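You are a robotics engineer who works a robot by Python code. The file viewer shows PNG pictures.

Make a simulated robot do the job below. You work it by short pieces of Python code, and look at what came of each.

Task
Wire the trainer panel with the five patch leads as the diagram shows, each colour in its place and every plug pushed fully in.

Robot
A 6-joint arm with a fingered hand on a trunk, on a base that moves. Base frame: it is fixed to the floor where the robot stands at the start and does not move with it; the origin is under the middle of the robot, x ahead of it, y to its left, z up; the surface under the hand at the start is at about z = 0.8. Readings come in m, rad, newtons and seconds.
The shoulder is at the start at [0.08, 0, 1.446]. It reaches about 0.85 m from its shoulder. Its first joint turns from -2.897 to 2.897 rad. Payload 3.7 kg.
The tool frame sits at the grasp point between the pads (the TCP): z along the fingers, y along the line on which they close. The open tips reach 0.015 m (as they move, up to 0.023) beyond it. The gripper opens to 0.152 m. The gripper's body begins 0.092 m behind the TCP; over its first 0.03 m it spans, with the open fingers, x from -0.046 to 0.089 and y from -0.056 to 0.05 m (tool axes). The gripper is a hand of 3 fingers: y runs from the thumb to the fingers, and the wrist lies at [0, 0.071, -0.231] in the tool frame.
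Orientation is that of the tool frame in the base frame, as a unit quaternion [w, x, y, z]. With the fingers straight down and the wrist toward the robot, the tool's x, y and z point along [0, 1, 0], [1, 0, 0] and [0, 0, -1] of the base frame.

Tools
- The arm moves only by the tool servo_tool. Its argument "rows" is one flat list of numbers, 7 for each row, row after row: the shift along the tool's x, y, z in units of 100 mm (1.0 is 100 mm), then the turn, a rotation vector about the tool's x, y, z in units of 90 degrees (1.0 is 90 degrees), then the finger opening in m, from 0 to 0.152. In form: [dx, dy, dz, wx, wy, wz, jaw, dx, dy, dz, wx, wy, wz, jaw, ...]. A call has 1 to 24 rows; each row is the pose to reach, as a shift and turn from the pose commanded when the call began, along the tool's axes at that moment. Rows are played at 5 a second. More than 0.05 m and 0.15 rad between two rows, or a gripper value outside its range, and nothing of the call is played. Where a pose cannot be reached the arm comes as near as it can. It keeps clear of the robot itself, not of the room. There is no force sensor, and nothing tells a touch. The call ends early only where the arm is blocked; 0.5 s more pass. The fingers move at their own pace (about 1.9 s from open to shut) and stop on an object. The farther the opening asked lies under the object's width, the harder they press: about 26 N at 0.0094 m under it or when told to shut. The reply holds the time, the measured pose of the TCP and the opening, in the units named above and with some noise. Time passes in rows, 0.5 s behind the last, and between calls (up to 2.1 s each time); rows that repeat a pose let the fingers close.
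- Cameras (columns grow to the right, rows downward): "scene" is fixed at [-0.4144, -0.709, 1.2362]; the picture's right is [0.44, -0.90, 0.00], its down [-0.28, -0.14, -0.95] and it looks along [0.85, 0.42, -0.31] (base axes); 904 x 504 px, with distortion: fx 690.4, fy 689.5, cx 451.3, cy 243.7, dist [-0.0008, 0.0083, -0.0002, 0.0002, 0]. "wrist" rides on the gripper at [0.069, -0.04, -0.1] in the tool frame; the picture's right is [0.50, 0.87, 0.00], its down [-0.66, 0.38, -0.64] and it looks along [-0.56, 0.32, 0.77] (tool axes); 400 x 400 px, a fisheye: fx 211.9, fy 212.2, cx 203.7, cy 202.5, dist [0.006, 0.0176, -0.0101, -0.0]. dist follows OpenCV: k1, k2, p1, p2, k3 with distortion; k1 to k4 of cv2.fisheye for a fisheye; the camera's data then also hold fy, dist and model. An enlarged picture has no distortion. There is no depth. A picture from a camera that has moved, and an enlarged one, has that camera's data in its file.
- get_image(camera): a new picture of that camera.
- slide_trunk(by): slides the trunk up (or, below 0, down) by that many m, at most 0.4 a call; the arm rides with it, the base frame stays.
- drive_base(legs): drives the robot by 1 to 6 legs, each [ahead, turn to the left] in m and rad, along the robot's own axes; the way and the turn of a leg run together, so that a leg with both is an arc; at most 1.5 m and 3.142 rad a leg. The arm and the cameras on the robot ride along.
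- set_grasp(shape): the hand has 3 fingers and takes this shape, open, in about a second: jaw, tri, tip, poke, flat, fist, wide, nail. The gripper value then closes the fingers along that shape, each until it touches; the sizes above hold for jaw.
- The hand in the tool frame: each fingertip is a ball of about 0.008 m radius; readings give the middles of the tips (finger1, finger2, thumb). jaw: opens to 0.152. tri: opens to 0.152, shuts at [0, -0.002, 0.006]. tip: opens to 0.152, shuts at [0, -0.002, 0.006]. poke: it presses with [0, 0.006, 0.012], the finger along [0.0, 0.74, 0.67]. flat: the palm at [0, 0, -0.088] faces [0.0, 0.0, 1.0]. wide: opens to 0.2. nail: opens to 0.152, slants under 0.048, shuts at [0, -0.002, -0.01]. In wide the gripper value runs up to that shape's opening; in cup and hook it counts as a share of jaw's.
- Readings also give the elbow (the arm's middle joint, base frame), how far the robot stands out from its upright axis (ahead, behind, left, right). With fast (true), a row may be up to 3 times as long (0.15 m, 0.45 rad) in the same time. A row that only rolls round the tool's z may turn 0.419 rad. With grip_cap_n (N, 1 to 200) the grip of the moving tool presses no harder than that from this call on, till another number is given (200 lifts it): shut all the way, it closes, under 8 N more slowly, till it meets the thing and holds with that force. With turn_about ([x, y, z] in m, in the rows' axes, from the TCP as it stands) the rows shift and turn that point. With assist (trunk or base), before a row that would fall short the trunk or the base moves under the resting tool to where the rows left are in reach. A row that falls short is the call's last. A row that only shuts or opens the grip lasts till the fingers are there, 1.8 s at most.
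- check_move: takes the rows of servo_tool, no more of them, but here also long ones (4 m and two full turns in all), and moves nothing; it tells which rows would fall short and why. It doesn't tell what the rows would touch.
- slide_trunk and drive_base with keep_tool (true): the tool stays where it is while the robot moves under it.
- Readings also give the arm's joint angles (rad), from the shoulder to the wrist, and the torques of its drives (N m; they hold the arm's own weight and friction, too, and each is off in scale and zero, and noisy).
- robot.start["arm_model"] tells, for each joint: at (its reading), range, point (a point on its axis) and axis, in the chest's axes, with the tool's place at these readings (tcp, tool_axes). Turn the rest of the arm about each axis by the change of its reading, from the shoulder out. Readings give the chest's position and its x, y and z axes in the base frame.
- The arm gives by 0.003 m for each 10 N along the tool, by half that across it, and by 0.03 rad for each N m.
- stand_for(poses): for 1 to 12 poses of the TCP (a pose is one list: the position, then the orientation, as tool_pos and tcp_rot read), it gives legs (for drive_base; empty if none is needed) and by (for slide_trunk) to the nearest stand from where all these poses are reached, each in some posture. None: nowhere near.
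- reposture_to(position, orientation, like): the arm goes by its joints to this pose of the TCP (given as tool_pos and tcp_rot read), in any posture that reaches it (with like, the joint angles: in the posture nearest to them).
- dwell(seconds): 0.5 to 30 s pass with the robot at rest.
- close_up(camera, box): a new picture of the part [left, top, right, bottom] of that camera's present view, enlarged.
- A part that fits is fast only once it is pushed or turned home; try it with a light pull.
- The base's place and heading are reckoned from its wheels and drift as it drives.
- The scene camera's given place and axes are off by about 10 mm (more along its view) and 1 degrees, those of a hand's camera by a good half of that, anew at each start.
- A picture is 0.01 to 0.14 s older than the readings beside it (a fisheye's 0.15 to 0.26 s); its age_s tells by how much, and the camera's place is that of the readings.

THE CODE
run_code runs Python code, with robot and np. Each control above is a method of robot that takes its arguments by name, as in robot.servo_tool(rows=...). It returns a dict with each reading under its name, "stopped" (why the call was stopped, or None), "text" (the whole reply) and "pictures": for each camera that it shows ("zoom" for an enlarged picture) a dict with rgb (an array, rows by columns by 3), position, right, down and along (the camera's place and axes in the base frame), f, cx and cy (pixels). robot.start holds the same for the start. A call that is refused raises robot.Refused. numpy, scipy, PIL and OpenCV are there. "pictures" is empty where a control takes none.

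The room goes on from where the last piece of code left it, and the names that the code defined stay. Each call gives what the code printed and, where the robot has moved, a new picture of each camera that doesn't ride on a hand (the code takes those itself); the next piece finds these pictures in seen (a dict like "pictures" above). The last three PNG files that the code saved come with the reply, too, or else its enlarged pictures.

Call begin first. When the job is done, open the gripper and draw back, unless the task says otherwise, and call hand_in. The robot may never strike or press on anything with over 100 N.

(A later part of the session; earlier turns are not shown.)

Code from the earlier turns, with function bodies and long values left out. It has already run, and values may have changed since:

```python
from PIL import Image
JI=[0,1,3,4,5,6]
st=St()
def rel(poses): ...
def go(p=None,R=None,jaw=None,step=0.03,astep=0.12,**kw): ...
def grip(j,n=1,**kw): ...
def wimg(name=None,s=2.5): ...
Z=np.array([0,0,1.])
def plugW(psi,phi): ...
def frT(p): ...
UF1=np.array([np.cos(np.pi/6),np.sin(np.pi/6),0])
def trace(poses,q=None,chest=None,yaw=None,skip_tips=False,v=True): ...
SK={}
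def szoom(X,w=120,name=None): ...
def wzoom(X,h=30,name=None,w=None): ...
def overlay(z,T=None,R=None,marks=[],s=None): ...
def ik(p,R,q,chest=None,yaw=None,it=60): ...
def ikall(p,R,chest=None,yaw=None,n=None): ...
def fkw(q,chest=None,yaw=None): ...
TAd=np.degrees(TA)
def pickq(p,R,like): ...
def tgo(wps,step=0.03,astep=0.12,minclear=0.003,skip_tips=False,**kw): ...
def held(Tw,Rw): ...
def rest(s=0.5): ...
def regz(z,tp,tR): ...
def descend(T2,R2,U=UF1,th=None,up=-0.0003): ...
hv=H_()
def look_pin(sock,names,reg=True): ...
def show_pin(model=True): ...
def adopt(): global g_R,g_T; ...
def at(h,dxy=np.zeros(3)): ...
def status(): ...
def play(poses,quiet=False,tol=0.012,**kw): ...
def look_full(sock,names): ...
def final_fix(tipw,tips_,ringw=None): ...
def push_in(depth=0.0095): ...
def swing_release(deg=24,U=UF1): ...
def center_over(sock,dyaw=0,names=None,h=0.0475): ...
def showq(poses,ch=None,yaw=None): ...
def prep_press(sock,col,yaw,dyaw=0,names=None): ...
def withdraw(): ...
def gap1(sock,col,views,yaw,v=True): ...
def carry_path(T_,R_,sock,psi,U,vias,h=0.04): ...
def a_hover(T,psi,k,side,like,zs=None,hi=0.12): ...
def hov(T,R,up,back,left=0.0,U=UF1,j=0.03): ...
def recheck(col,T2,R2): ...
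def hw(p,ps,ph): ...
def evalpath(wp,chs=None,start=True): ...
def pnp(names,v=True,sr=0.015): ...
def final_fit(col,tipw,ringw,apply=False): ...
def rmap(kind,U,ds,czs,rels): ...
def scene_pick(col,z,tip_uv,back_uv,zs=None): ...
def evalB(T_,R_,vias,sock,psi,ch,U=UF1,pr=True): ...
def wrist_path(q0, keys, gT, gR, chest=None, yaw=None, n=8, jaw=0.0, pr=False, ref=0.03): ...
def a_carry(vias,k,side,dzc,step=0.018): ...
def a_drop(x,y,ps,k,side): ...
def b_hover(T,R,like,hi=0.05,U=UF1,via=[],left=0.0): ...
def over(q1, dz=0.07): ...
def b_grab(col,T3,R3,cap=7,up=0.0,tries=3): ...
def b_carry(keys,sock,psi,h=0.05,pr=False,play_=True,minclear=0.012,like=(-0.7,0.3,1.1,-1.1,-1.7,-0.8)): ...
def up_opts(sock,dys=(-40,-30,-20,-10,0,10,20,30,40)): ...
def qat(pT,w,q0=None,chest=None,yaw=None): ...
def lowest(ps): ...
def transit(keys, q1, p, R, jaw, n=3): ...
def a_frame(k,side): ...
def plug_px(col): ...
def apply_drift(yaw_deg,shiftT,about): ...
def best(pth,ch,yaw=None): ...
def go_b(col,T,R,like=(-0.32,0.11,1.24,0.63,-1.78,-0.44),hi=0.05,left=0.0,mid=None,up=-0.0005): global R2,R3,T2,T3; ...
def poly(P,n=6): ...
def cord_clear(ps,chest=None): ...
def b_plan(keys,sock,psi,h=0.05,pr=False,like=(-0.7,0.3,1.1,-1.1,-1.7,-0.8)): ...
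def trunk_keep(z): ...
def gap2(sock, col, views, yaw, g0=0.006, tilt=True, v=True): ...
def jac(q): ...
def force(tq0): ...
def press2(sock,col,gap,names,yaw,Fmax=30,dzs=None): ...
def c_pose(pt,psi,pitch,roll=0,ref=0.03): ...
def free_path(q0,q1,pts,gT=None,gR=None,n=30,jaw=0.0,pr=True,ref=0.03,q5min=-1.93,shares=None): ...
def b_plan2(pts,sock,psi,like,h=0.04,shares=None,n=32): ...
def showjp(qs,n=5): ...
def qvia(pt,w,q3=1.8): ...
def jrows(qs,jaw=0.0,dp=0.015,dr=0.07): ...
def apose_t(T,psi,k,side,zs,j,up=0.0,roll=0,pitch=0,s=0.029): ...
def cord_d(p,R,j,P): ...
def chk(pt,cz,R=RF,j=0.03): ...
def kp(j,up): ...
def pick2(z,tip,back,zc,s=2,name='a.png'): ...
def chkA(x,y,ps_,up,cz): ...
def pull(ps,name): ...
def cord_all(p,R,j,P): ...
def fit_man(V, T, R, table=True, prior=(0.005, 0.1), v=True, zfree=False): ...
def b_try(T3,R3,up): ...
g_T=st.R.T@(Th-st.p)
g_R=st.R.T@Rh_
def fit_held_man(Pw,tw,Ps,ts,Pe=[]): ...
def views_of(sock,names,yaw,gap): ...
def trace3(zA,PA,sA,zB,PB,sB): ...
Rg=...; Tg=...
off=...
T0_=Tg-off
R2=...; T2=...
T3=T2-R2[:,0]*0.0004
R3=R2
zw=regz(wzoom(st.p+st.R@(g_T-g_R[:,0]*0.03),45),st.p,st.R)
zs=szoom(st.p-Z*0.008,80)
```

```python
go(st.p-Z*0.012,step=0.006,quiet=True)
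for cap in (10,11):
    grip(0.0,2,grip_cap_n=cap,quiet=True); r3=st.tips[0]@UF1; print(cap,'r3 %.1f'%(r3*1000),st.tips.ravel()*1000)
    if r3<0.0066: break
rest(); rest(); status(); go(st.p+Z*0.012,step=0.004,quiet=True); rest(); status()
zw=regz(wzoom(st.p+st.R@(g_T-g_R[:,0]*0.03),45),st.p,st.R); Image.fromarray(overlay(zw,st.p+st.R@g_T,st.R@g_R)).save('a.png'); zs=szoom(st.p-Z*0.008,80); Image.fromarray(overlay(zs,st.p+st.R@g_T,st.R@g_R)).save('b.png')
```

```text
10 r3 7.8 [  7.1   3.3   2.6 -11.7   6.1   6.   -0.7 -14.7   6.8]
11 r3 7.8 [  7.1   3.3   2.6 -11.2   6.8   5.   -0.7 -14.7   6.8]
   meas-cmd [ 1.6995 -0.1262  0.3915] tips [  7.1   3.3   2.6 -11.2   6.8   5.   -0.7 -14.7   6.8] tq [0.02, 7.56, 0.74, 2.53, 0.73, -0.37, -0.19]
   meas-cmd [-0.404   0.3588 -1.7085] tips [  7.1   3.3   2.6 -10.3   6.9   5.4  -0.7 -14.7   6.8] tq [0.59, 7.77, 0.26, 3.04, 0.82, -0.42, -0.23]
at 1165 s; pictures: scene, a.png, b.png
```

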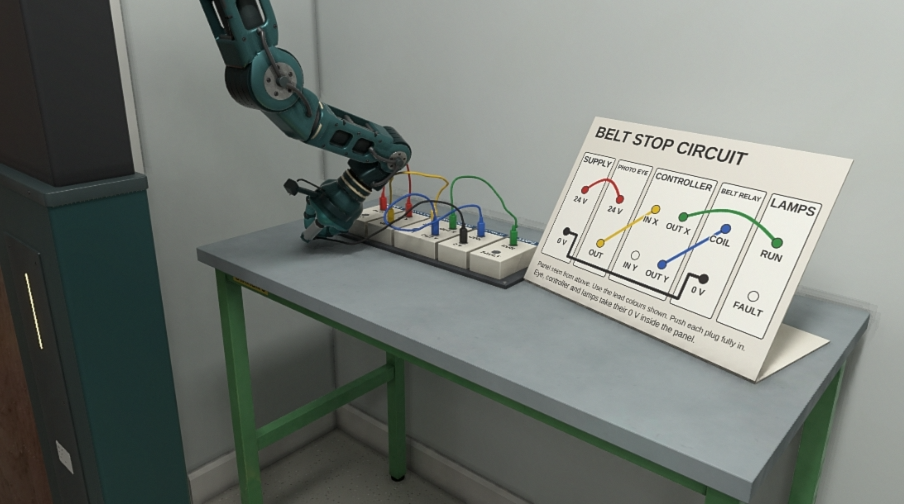

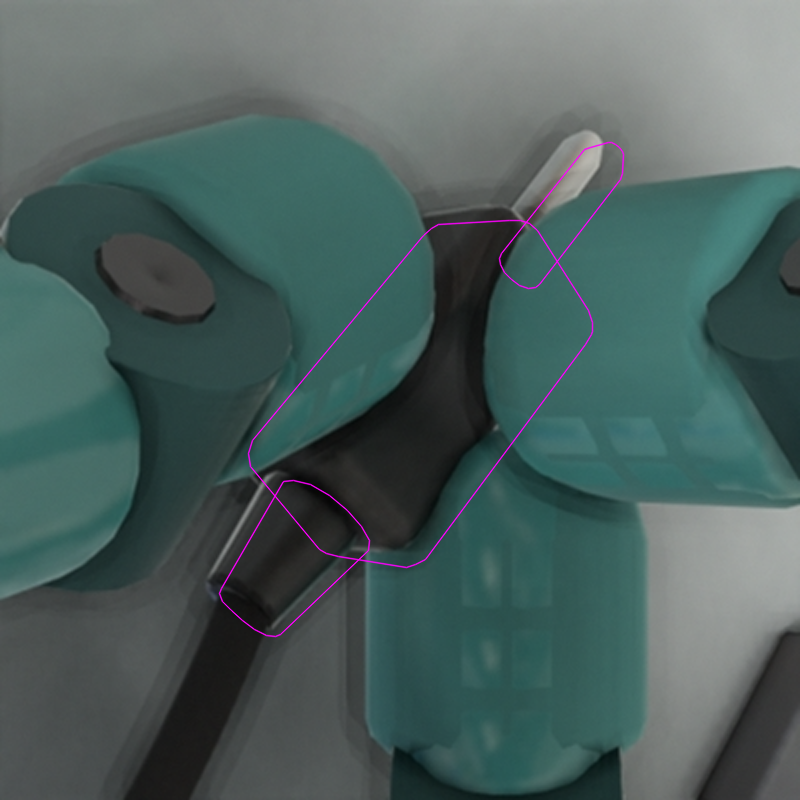

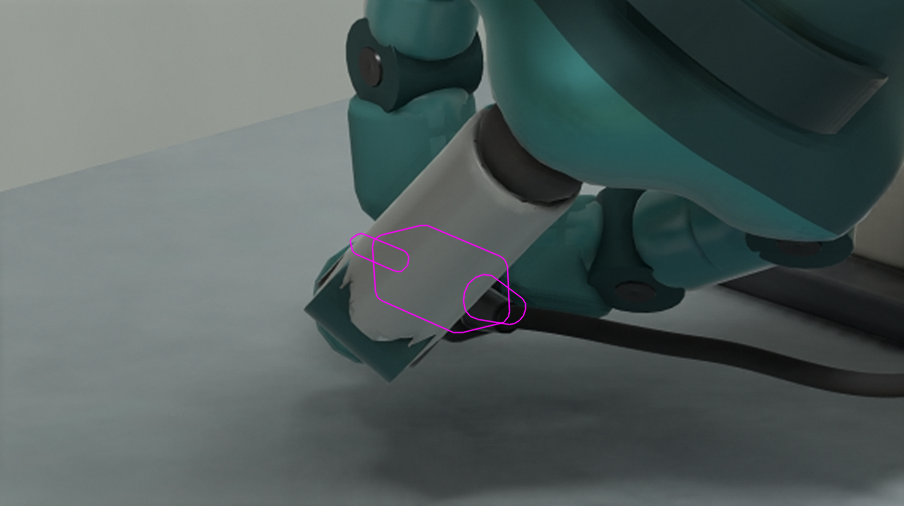

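```python
for dx in (0,-0.05):
  for cz in (1.477,1.44):
    ch=st.chest+frT([dx,0,0]); ch[2]=cz
    for psi in (120,130,140,150):
        Rv=plugW(psi+TAd,90); r_=[]
        for h in (0.025,-0.009):
            pe=held(SK['S0']+Z*h,Rv); r_.append([np.round(s,2).tolist() for s in ikall(pe[0],pe[1],ch) if s[4]<0 and s[3]<0])
        print(dx,cz,psi,r_,cord_all(*pe,fkw(np.array(r_[1][0]),ch)[2]) if r_[1] else '')
```

```text
0 1.477 120 [[], []] 
0 1.477 130 [[[-0.76, 0.55, 0.58, -0.84, -1.94, -0.21]], []] 
0 1.477 140 [[[-0.78, 0.37, 0.89, -0.97, -1.91, -0.41]], [[-0.78, 0.49, 0.52, -0.92, -1.77, -0.21]]] {}
0 1.477 150 [[[-0.79, 0.24, 1.09, -1.06, -1.82, -0.56]], [[-0.79, 0.31, 0.85, -1.03, -1.72, -0.41]]] {}
0 1.44 120 [[], []] 
0 1.44 130 [[], [[-0.76, 0.53, 0.62, -0.85, -1.95, -0.23]]] {}
0 1.44 140 [[], [[-0.78, 0.37, 0.91, -0.98, -1.92, -0.43]]] {}
0 1.44 150 [[[-0.79, 0.21, 1.29, -1.1, -1.89, -0.71]], [[-0.79, 0.24, 1.11, -1.06, -1.82, -0.58]]] {}
-0.05 1.477 120 [[], []] 
-0.05 1.477 130 [[], []] 
-0.05 1.477 140 [[[-0.7, 0.59, 0.5, -0.97, -1.75, -0.31]], []] 
-0.05 1.477 150 [[[-0.71, 0.39, 0.86, -1.08, -1.7, -0.53]], [[-0.71, 0.52, 0.46, -1.06, -1.57, -0.3]]] {}
-0.05 1.44 120 [[], []] 
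-0.05 1.44 130 [[[-0.69, 0.67, 0.5, -0.9, -1.91, -0.29]], []] 
-0.05 1.44 140 [[[-0.7, 0.47, 0.87, -1.03, -1.89, -0.53]], [[-0.7, 0.57, 0.54, -0.98, -1.77, -0.33]]] {}
-0.05 1.44 150 [[[-0.71, 0.34, 1.1, -1.11, -1.79, -0.7]], [[-0.71, 0.39, 0.88, -1.08, -1.71, -0.55]]] {}
at 1165 s; pictures: none, as the robot has not moved
```

```python
PSI=141; hv.Rv=plugW(PSI+TAd,90); print(st.chest[2])
q0=ik(st.p,st.R,st.q[JI])[0]; pe=held(SK['S0']+Z*0.02,hv.Rv); qe=pickq(pe[0],pe[1],(-0.78,0.37,0.95,-0.97,-1.93,-0.45)); print(q0,qe)
qa=qvia((0.565,0.225,0.85),(0.15,-1.95,-0.8)); qb=qvia((0.585,0.215,0.88),(-0.35,-1.95,-0.7)); qc=qvia((0.635,0.21,0.905),(-0.75,-1.95,-0.58))
showjp([q0,qa,qb,qc,qe],3)
out=jrows([q0,qa,qb,qc,qe]); out[-1]=pe; trace(out); cord_clear(out+[held(SK['S0']-Z*0.008,hv.Rv)]); print(len(out),robot.check_move(rows=rel(out[::2]+[out[-1]]))['text'])
```

```text
1.4685
[ 0.0786  0.1709  0.9998  0.4326 -1.802  -0.8391] [-0.7843  0.3539  0.9351 -0.987  -1.9124 -0.4468]
via err 0.0
via err 0.0
via err 0.0
[0.56  0.23  0.828] [ 0.01  0.14  1.14  0.34 -1.85 -0.83] a [-0.01  1.   -0.09] n [-0.06  0.09  0.99] (0.0258, 'table', 12)
[0.562 0.228 0.837] [-0.06  0.12  1.27  0.24 -1.9  -0.81] a [-0.09  0.98 -0.19] n [-0.13  0.17  0.98] (0.0348, 'table', 12)
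[0.565 0.225 0.85 ] [-0.13  0.09  1.41  0.15 -1.95 -0.8 ] a [-0.15  0.95 -0.28] n [-0.21  0.25  0.94] (0.0472, 'table', 12)
[0.566 0.22  0.85 ] [-0.25  0.06  1.51 -0.02 -1.95 -0.77] a [-0.21  0.87 -0.45] n [-0.33  0.37  0.87] (0.0467, 'table', 12)
[0.574 0.216 0.86 ] [-0.37  0.03  1.61 -0.18 -1.95 -0.73] a [-0.21  0.77 -0.6 ] n [-0.47  0.46  0.76] (0.0557, 'table', 12)
[0.585 0.215 0.88 ] [-0.5  -0.    1.71 -0.35 -1.95 -0.7 ] a [-0.17  0.67 -0.72] n [-0.6   0.51  0.62] (0.0629, 'panel', 6)
[0.601 0.209 0.883] [-0.57  0.03  1.66 -0.48 -1.95 -0.66] a [-0.13  0.57 -0.81] n [-0.65  0.57  0.51] (0.0529, 'panel', 6)
[0.618 0.207 0.891] [-0.64  0.06  1.61 -0.62 -1.95 -0.62] a [-0.08  0.47 -0.88] n [-0.7   0.6   0.38] (0.0501, 'panel', 6)
[0.635 0.21  0.905] [-0.71  0.1   1.55 -0.75 -1.95 -0.58] a [-0.01  0.36 -0.93] n [-0.75  0.62  0.25] (0.0544, 'panel', 0)
[0.649 0.207 0.894] [-0.74  0.18  1.35 -0.83 -1.94 -0.54] a [-0.01  0.25 -0.97] n [-0.75  0.64  0.17] (0.0393, 'panel', 0)
[0.661 0.205 0.89 ] [-0.76  0.27  1.14 -0.91 -1.92 -0.49] a [-0.01  0.12 -0.99] n [-0.76  0.65  0.08] (0.0332, 'panel', 0)
[0.672 0.204 0.892] [-0.78  0.35  0.94 -0.99 -1.91 -0.45] a [-0.  0. -1.] n [-0.78  0.63  0.  ] (0.0337, 'panel', 0)
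trace: err 0.0000 marg 0.06 dq 0.08 clear (0.0221, 'table', 12) qend [-0.78  0.35  0.94 -0.99 -1.91 -0.45]
   red (0.039, 'row', 30, 'sphere', 7, [0.72, 0.21, 0.92])
   blue (0.04, 'row', 0, 'sphere', 20, [0.6, 0.04, 0.91])
   green (0.102, 'row', 0, 'sphere', 21, [0.74, 0.03, 0.94])
   yellow (0.028, 'row', 0, 'sphere', 21, [0.68, 0.09, 0.98])
   black (0.025, 'row', 0, 'sphere', 7, [0.56, 0.2, 0.81])
31 every row is in reach
fingertips at the last pose, as now bent (base frame): [[0.691, 0.025, 0.887], [0.707, 0.021, 0.894], [0.689, 0.006, 0.894]]
at 1165 s; pictures: scene
```

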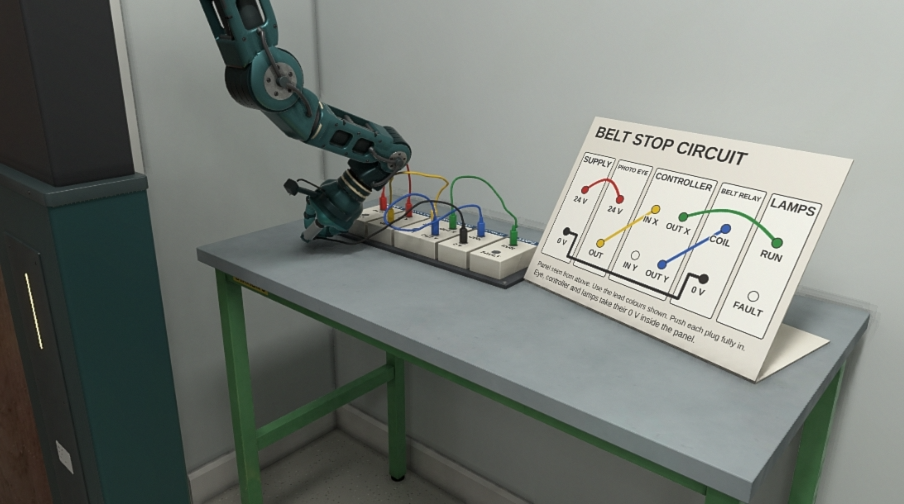

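```python
ok=play(out[:16]); rest(); status(); szoom(frT([0.63,0.1,0.89]),260,'a.png'); wimg('b.png',2)
```

```text
t 1168.2 pos(T) [0.5799 0.2204 0.8898] err mm [ 2.3588 -0.248   0.0905] w 0.0131 q [-0.49  0.    1.71 -0.35 -1.94 -0.7 ]
   meas-cmd [ 2.0602 -0.4501  0.0905] tips [  7.1   3.3   2.6 -10.3   6.9   5.4  -0.7 -14.7   6.8] tq [0.54, 6.31, -0.19, 3.69, -0.22, -0.02, -0.04]
at 1169 s; pictures: scene, a.png, b.png
```

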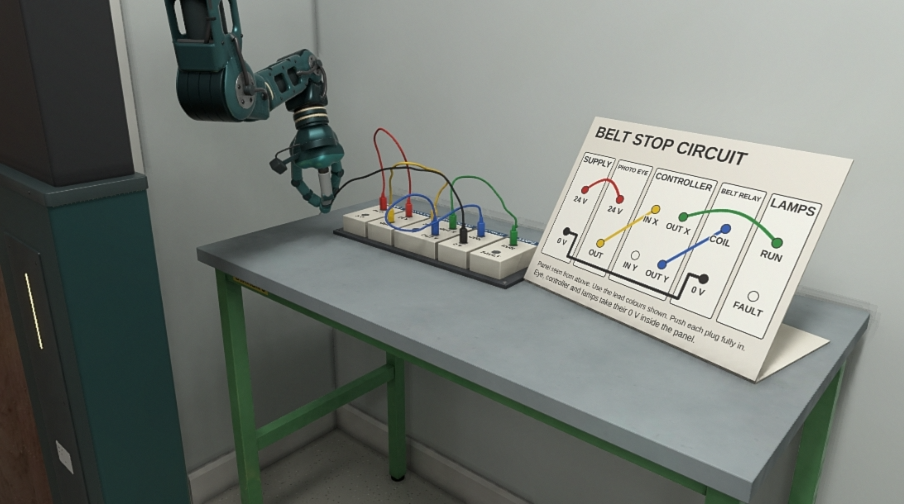

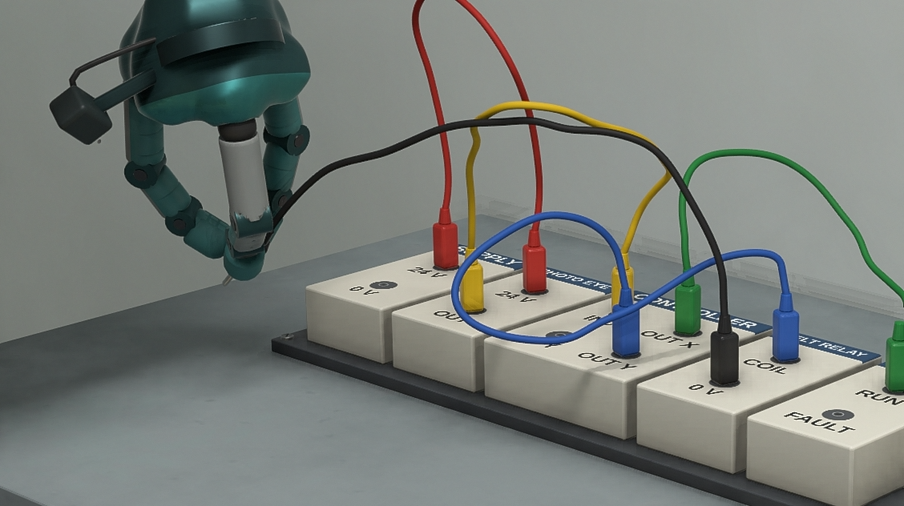

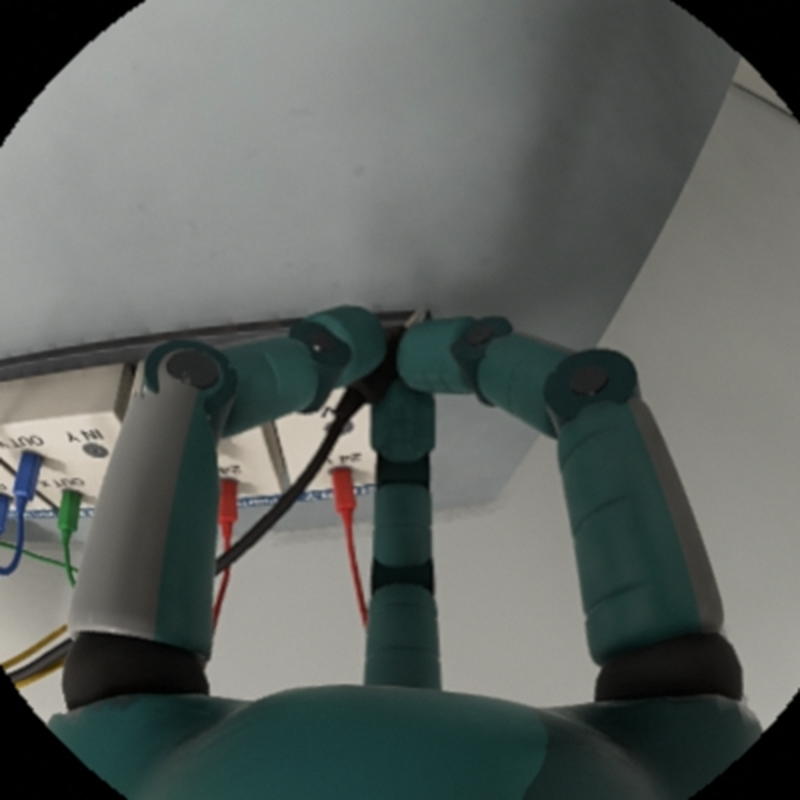

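```python
NM=['S0','INY']
if play(out[16:]) and tgo([held(SK['S0']+Z*0.015,hv.Rv)],step=0.005):
    look_full('S0',NM); status(); show_pin(True); Image.fromarray(overlay(hv.extra[0],hv.T,hv.R,s=2)).save('c.png')
```

```text
t 1172.2 pos(T) [0.6641 0.2117 0.8941] err mm [ 1.4808 -1.0613 -0.1369] w 0.0134 q [-0.78  0.36  0.93 -0.99 -1.91 -0.45]
trace: err 0.0001 marg 0.10 dq 0.02 clear (0.0287, 'panel', 0) qend [-0.78  0.36  0.9  -0.98 -1.9  -0.42]
t 1173.1 pos(T) [0.6634 0.212  0.8888] err mm [ 0.8773 -0.5656 -0.4369] w 0.0128 q [-0.78  0.36  0.9  -0.98 -1.89 -0.43]
pnp ['S0', 'INY'] rot(T) deg [-0.1123  0.0171  0.0828] cam shift [-0.539  -0.6262 -0.7055] rms mrad 0.11 tcp true-cmd (T) [ 0.3948 -1.0754 -0.7794]
   meas-cmd [ 1.0765 -0.4642 -0.4369] tips [  7.1   3.3   2.6 -10.3   6.9   5.4  -0.7 -14.7   6.8] tq [0.68, 9.69, 0.31, 3.06, -1.03, -0.4, -0.02]
at 1174 s; pictures: scene, a.png, b.png, c.png
```

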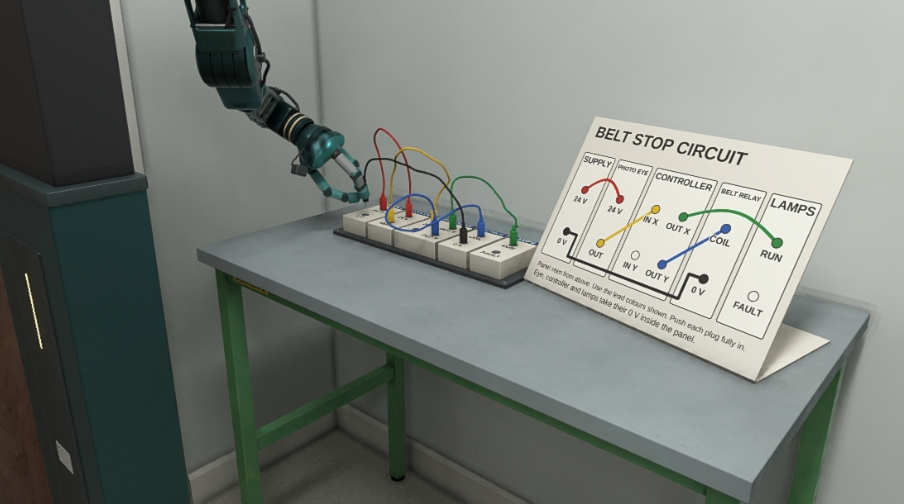

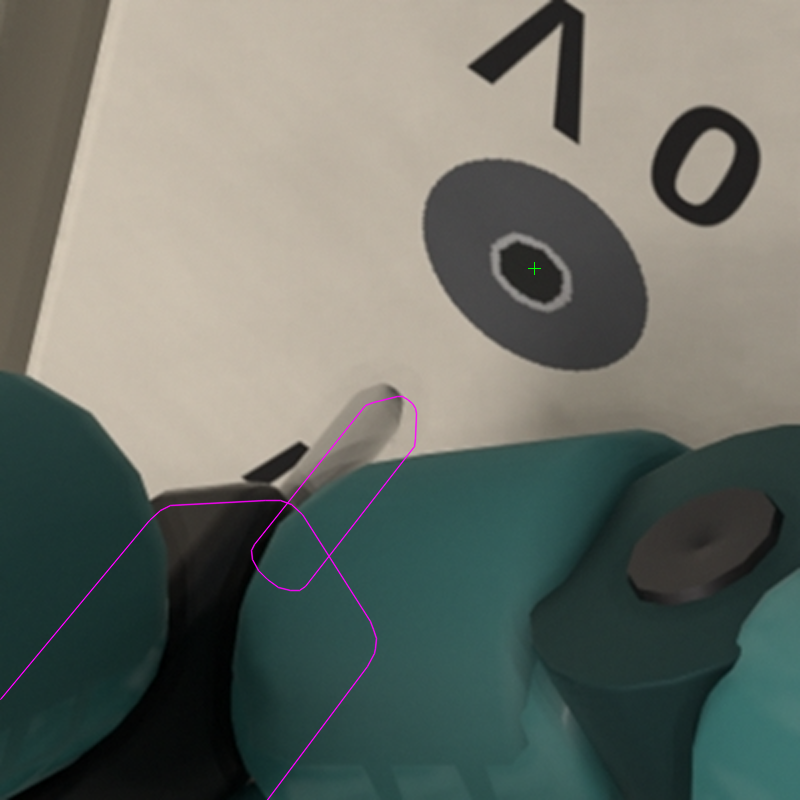

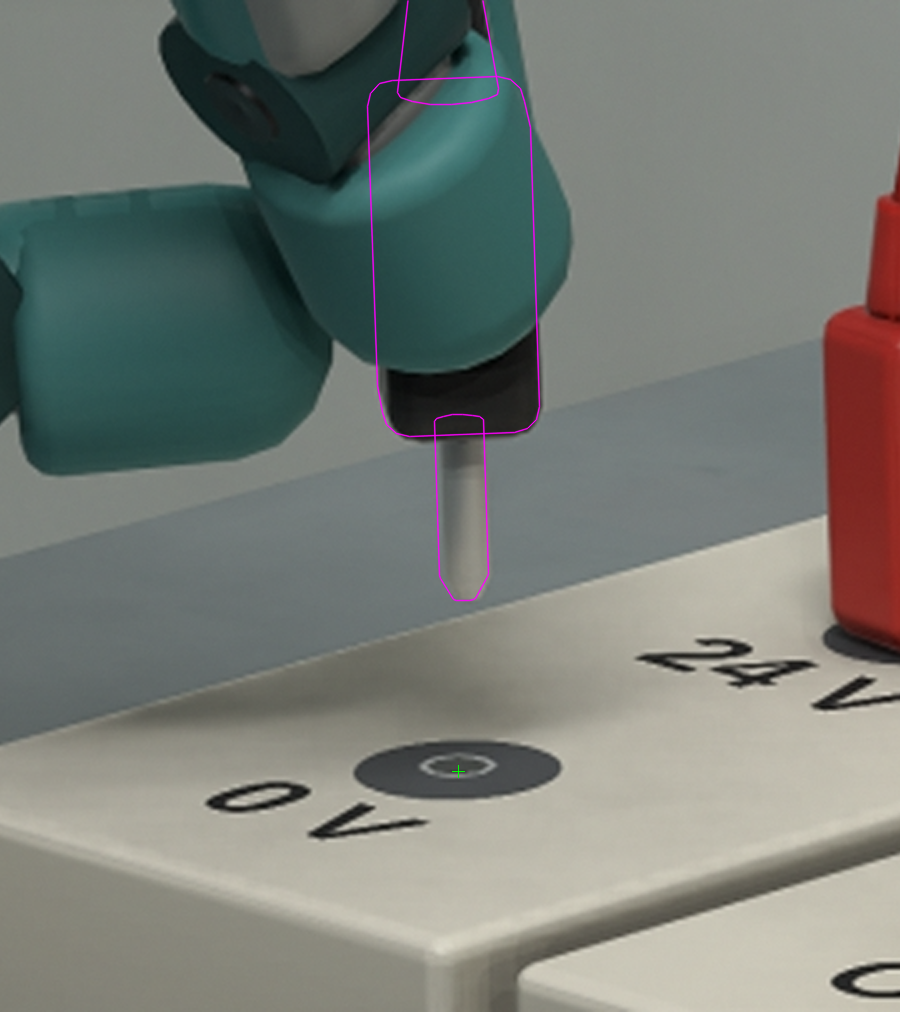

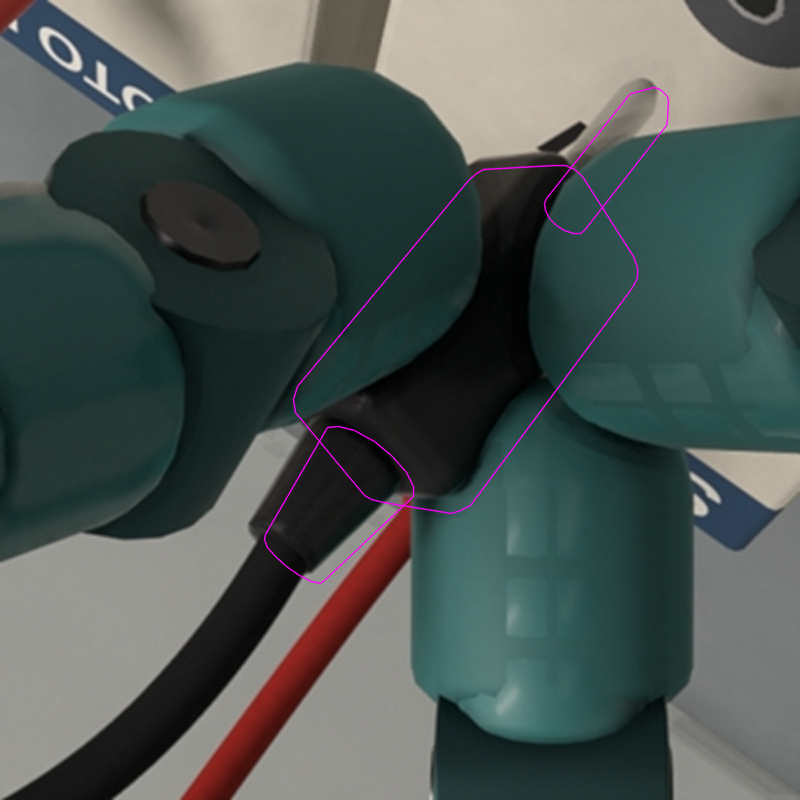

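```python
if fit_held_man([(170,491),(220,488),(265,486)],(392,392),[(386,380),(388,415),(415,440),(505,437),(541,400),(539,345)],(467,599),[(249,527),(280,475),(308,425),(308,572),(345,535),(385,500),(440,495)]):
    adopt(); tgo([at(0.007),at(0.0025)],step=0.002,astep=0.02); look_pin('S0',NM); show_pin()
    trace([at(-0.0095)])
```

```text
tip-socket (T) mm [-0.3645 -2.0974 14.3279] miss [0.07 0.07]
res mm [-0.19 -0.11 -0.05 -0.01  0.14 -0.08 -0.3  -0.18  0.   -0.03 -0.09 -0.13  0.11 -0.14  0.07  0.08 -0.09 -0.34  0.06 -0.07  0.06 -0.53] tip(T) [0.6723 0.2021 0.8561] psi 146.2 a [-0.0057  0.0038 -1.    ]
fit tip-socket (T) [-0.1953 -2.0423 14.2251] turn in hand deg [ 1.2226 -0.2432 -0.1354]
anchor shift(T) mm [ 0.3948 -1.0754 -0.7794] deg [0.0209 0.2265 0.326 ]
trace: err 0.0001 marg 0.12 dq 0.02 clear (0.0161, 'panel', 0) qend [-0.79  0.4   0.79 -0.96 -1.85 -0.36]
t 1175.5 pos(T) [0.6639 0.2133 0.8772] err mm [ 1.0884 -0.4021  0.5575] w 0.0126 q [-0.79  0.4   0.78 -0.96 -1.85 -0.35]
pnp ['INY'] rot(T) deg [-0.0012  0.0061 -0.0121] cam shift [-0.4039 -0.2583 -0.0905] rms mrad 0.01 tcp true-cmd (T) [ 0.0765 -0.6122  0.6929]
trace: err 0.0001 marg 0.20 dq 0.12 clear (0.0041, 'panel', 0) qend [-0.79  0.44  0.66 -0.95 -1.8  -0.28]
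at 1176 s; pictures: scene, c.png, a.png, b.png
```

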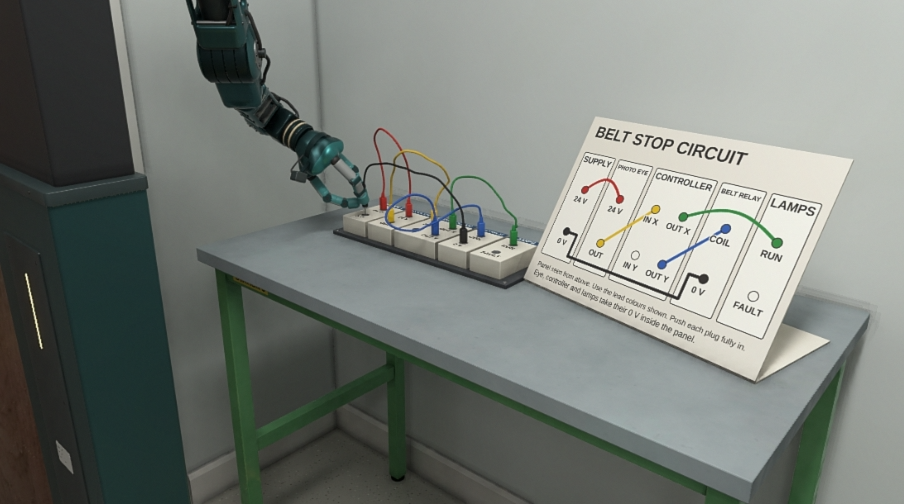

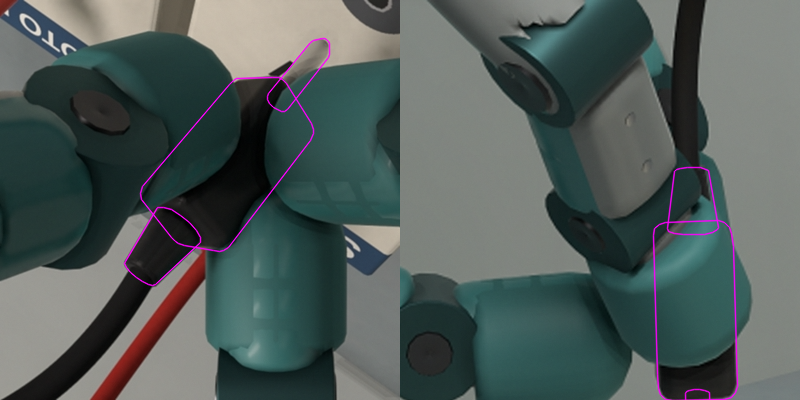

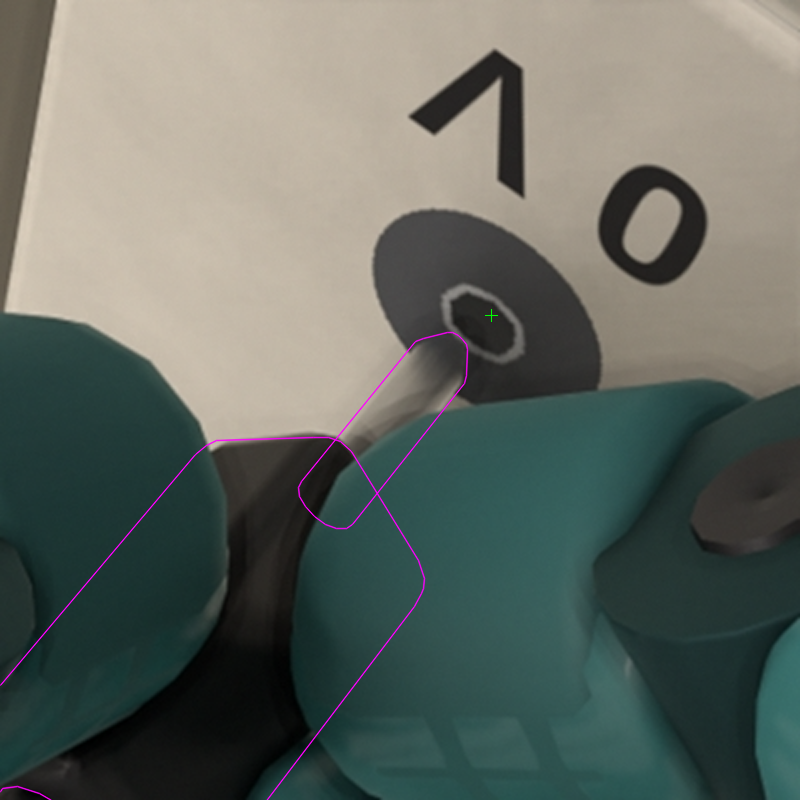

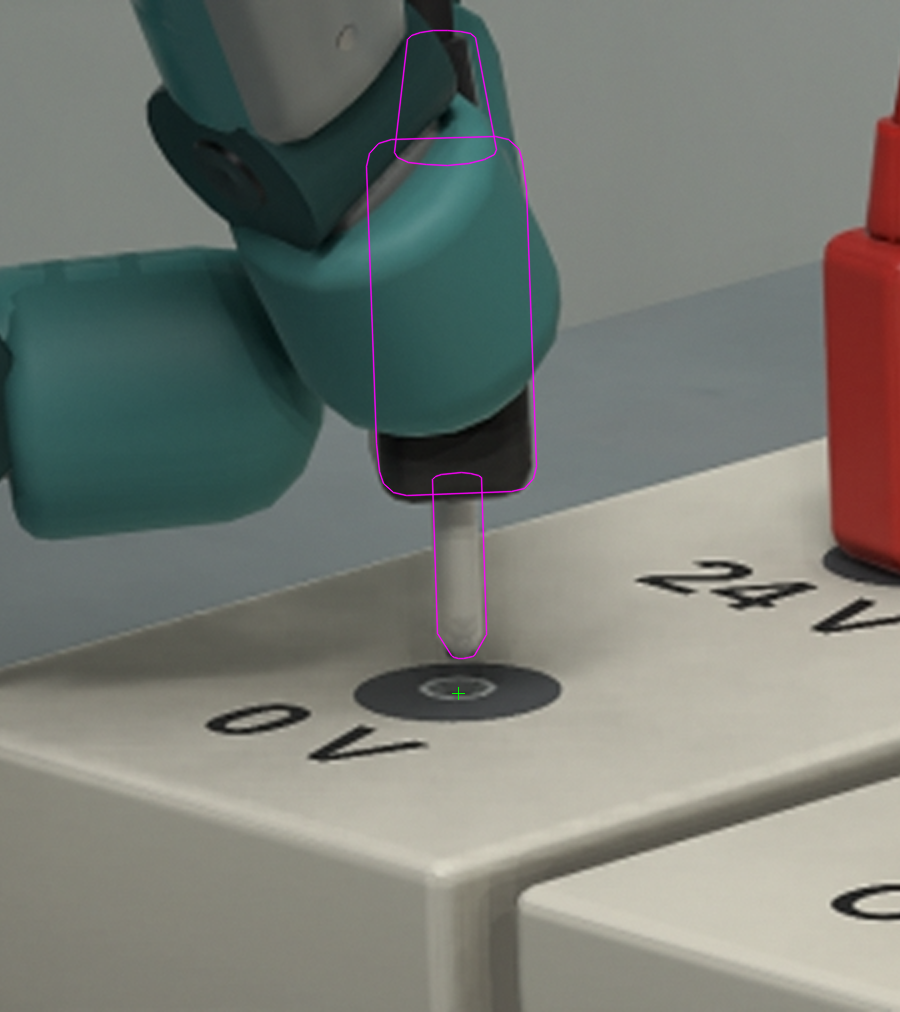

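```python
final_fix((453,343),(458,656),(483,323)); push_in(); res=up_opts('S0',(-20,-10,0,10,20,30))
```

```text
tip-socket (T) mm [-0.4329 -0.6006  3.1375] miss [0.06 0.06] cmd error [-0.4329 -0.6006  0.6375]
   meas-cmd [2.2748 1.5064 1.6575] tips [  1.1   1.5   0.2 -10.3   6.9   5.4   0.1 -14.2   5.4] tq [0.61, 9.62, 0.28, 2.5, -0.4, -0.11, -0.18]
-20 (0.0359, 'panel', 2) [(0.02, array([-0.41,  0.56,  0.76, -0.44, -1.87, -0.69]))]
-10 (0.0359, 'panel', 2) [(0.07, array([-0.43,  0.51,  0.84, -0.51, -1.83, -0.85]))]
0 (0.0359, 'panel', 2) [(0.13, array([-0.44,  0.47,  0.92, -0.58, -1.78, -1.  ]))]
10 (0.0359, 'panel', 2) [(0.18, array([-0.46,  0.42,  1.  , -0.64, -1.72, -1.15]))]
20 (0.0359, 'panel', 2) [(0.18, array([-0.47,  0.38,  1.07, -0.67, -1.64, -1.3 ]))]
30 (0.0359, 'panel', 2) [(0.18, array([-0.47,  0.33,  1.15, -0.7 , -1.55, -1.45]))]
at 1180 s; pictures: scene, a.png
```

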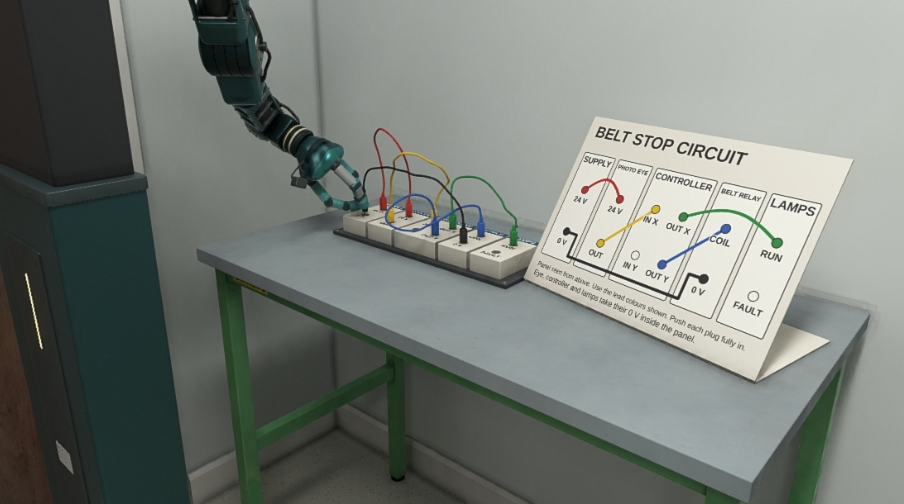

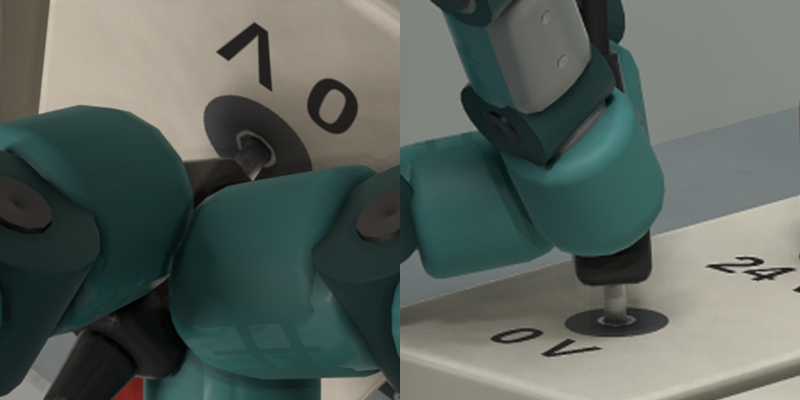

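```python
zw,zs,T_,R_=views_of('S0',None,141,0.007); status()
```

```text
meas-cmd [2.2748 1.5064 1.5575] tips [  1.1   1.5   0.2 -10.3   6.9   5.4   0.1 -14.2   5.4] tq [0.86, 9.79, 0.01, 2.54, -0.54, -0.12, -0.12]
at 1180 s; pictures: scene, a.png, b.png, c.png
```

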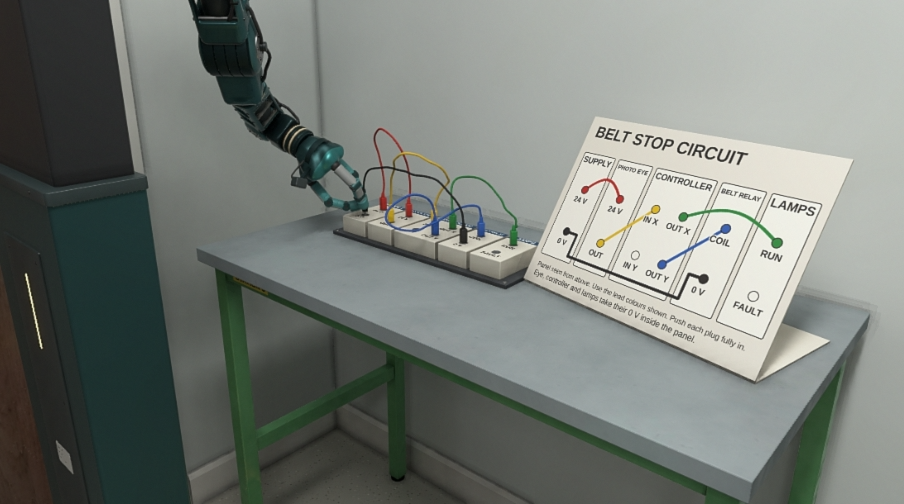

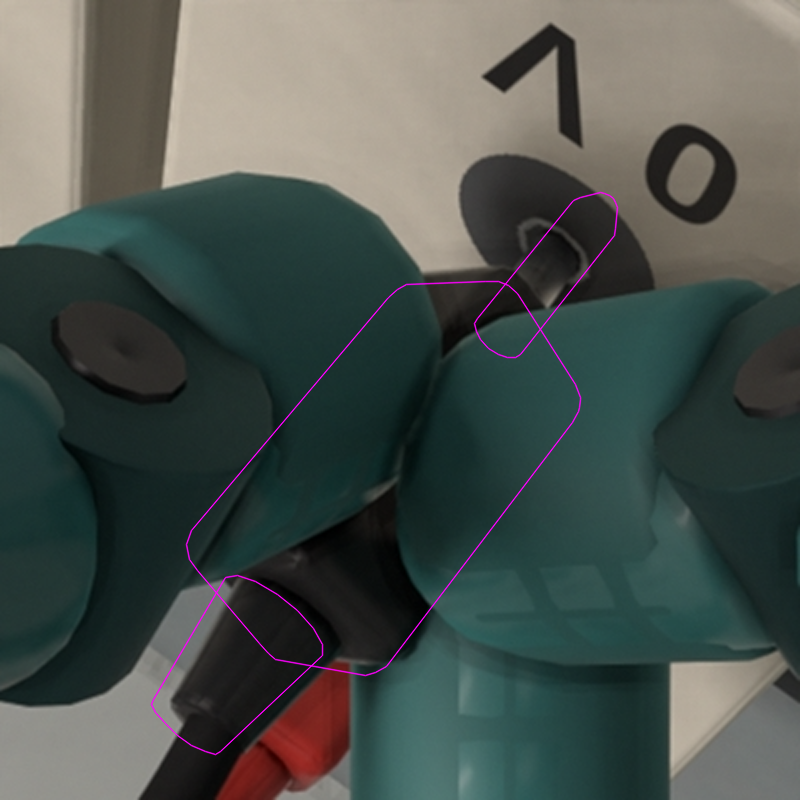

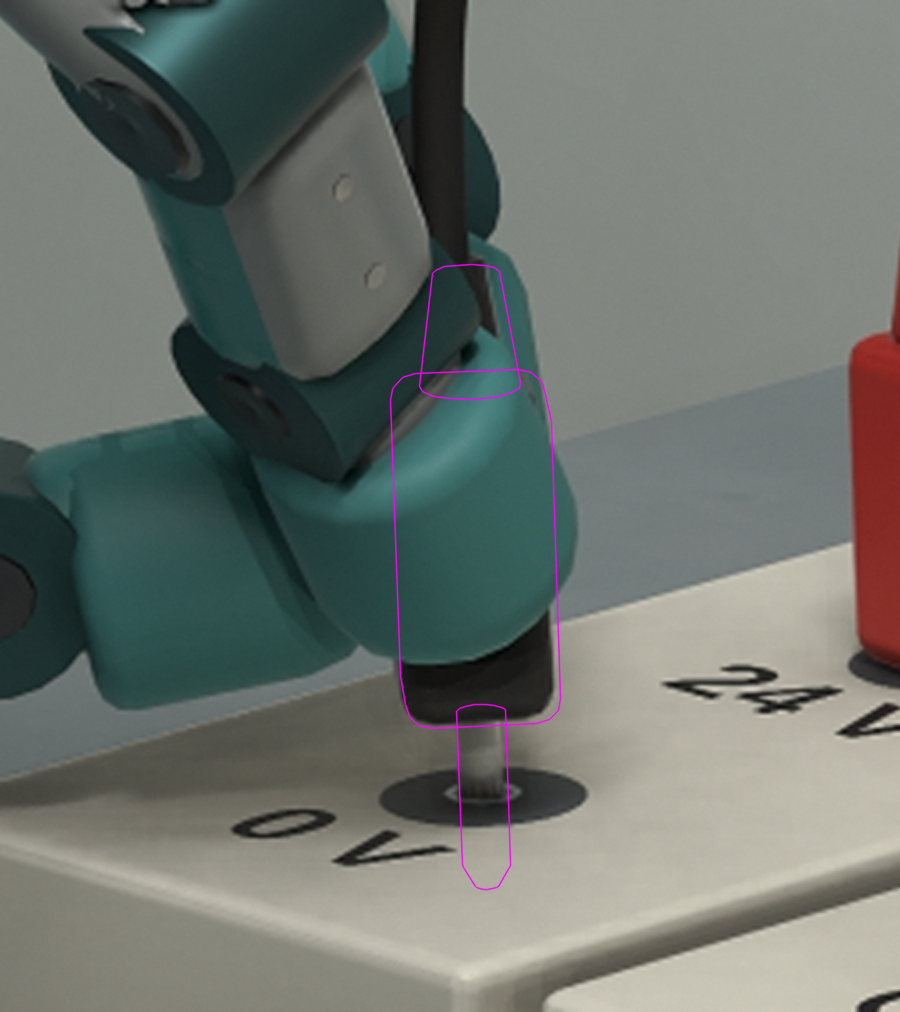

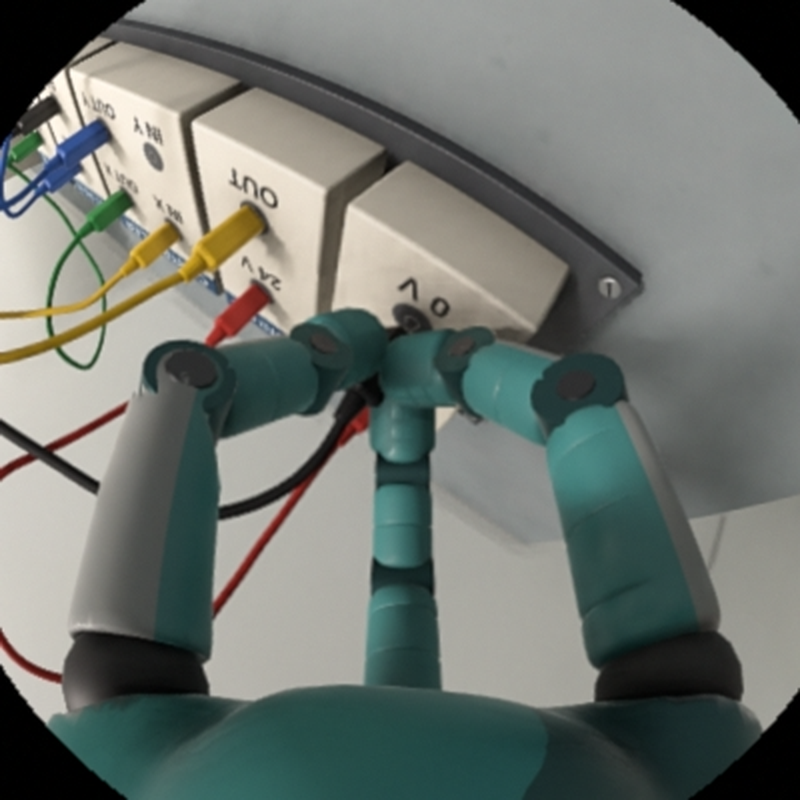

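```python
grip(0.0,1,grip_cap_n=7,quiet=True)
if swing_release(24):
    ok=center_over('S0',-5,None); zw,zs,T_,R_=views_of('S0',['INY'],141,0.007)
```

```text
trace: err 0.0000 marg 0.18 dq 0.09 clear (0.0052, 'panel', 0) qend [-0.59  0.38  1.01 -0.73 -1.82 -0.79]
t 1183.4 pos(T) [0.6646 0.2126 0.8701] err mm [ 0.6291 -0.1209 -0.0339] w 0.0137 q [-0.59  0.39  1.   -0.73 -1.82 -0.79]
trace: err 0.0000 marg 0.11 dq 0.03 clear (0.0097, 'panel', 0) qend [-0.43  0.46  1.02 -0.57 -1.9  -0.98]
t 1188.0 pos(T) [0.6757 0.2042 0.8882] err mm [ 3.0822 -0.8189 -1.1954] w 0.0296 q [-0.44  0.46  1.01 -0.57 -1.89 -0.97]
pnp ['INY'] rot(T) deg [-0.0059  0.02   -0.0195] cam shift [-1.0047 -0.4288 -0.1355] rms mrad 0.02 tcp true-cmd (T) [ 0.7659 -0.1818 -0.9983]
anchor shift(T) mm [ 0.7659 -0.1818 -0.9983] deg [-0.2634 -0.1845 -0.0562]
at 1189 s; pictures: scene, a.png, b.png, c.png
```

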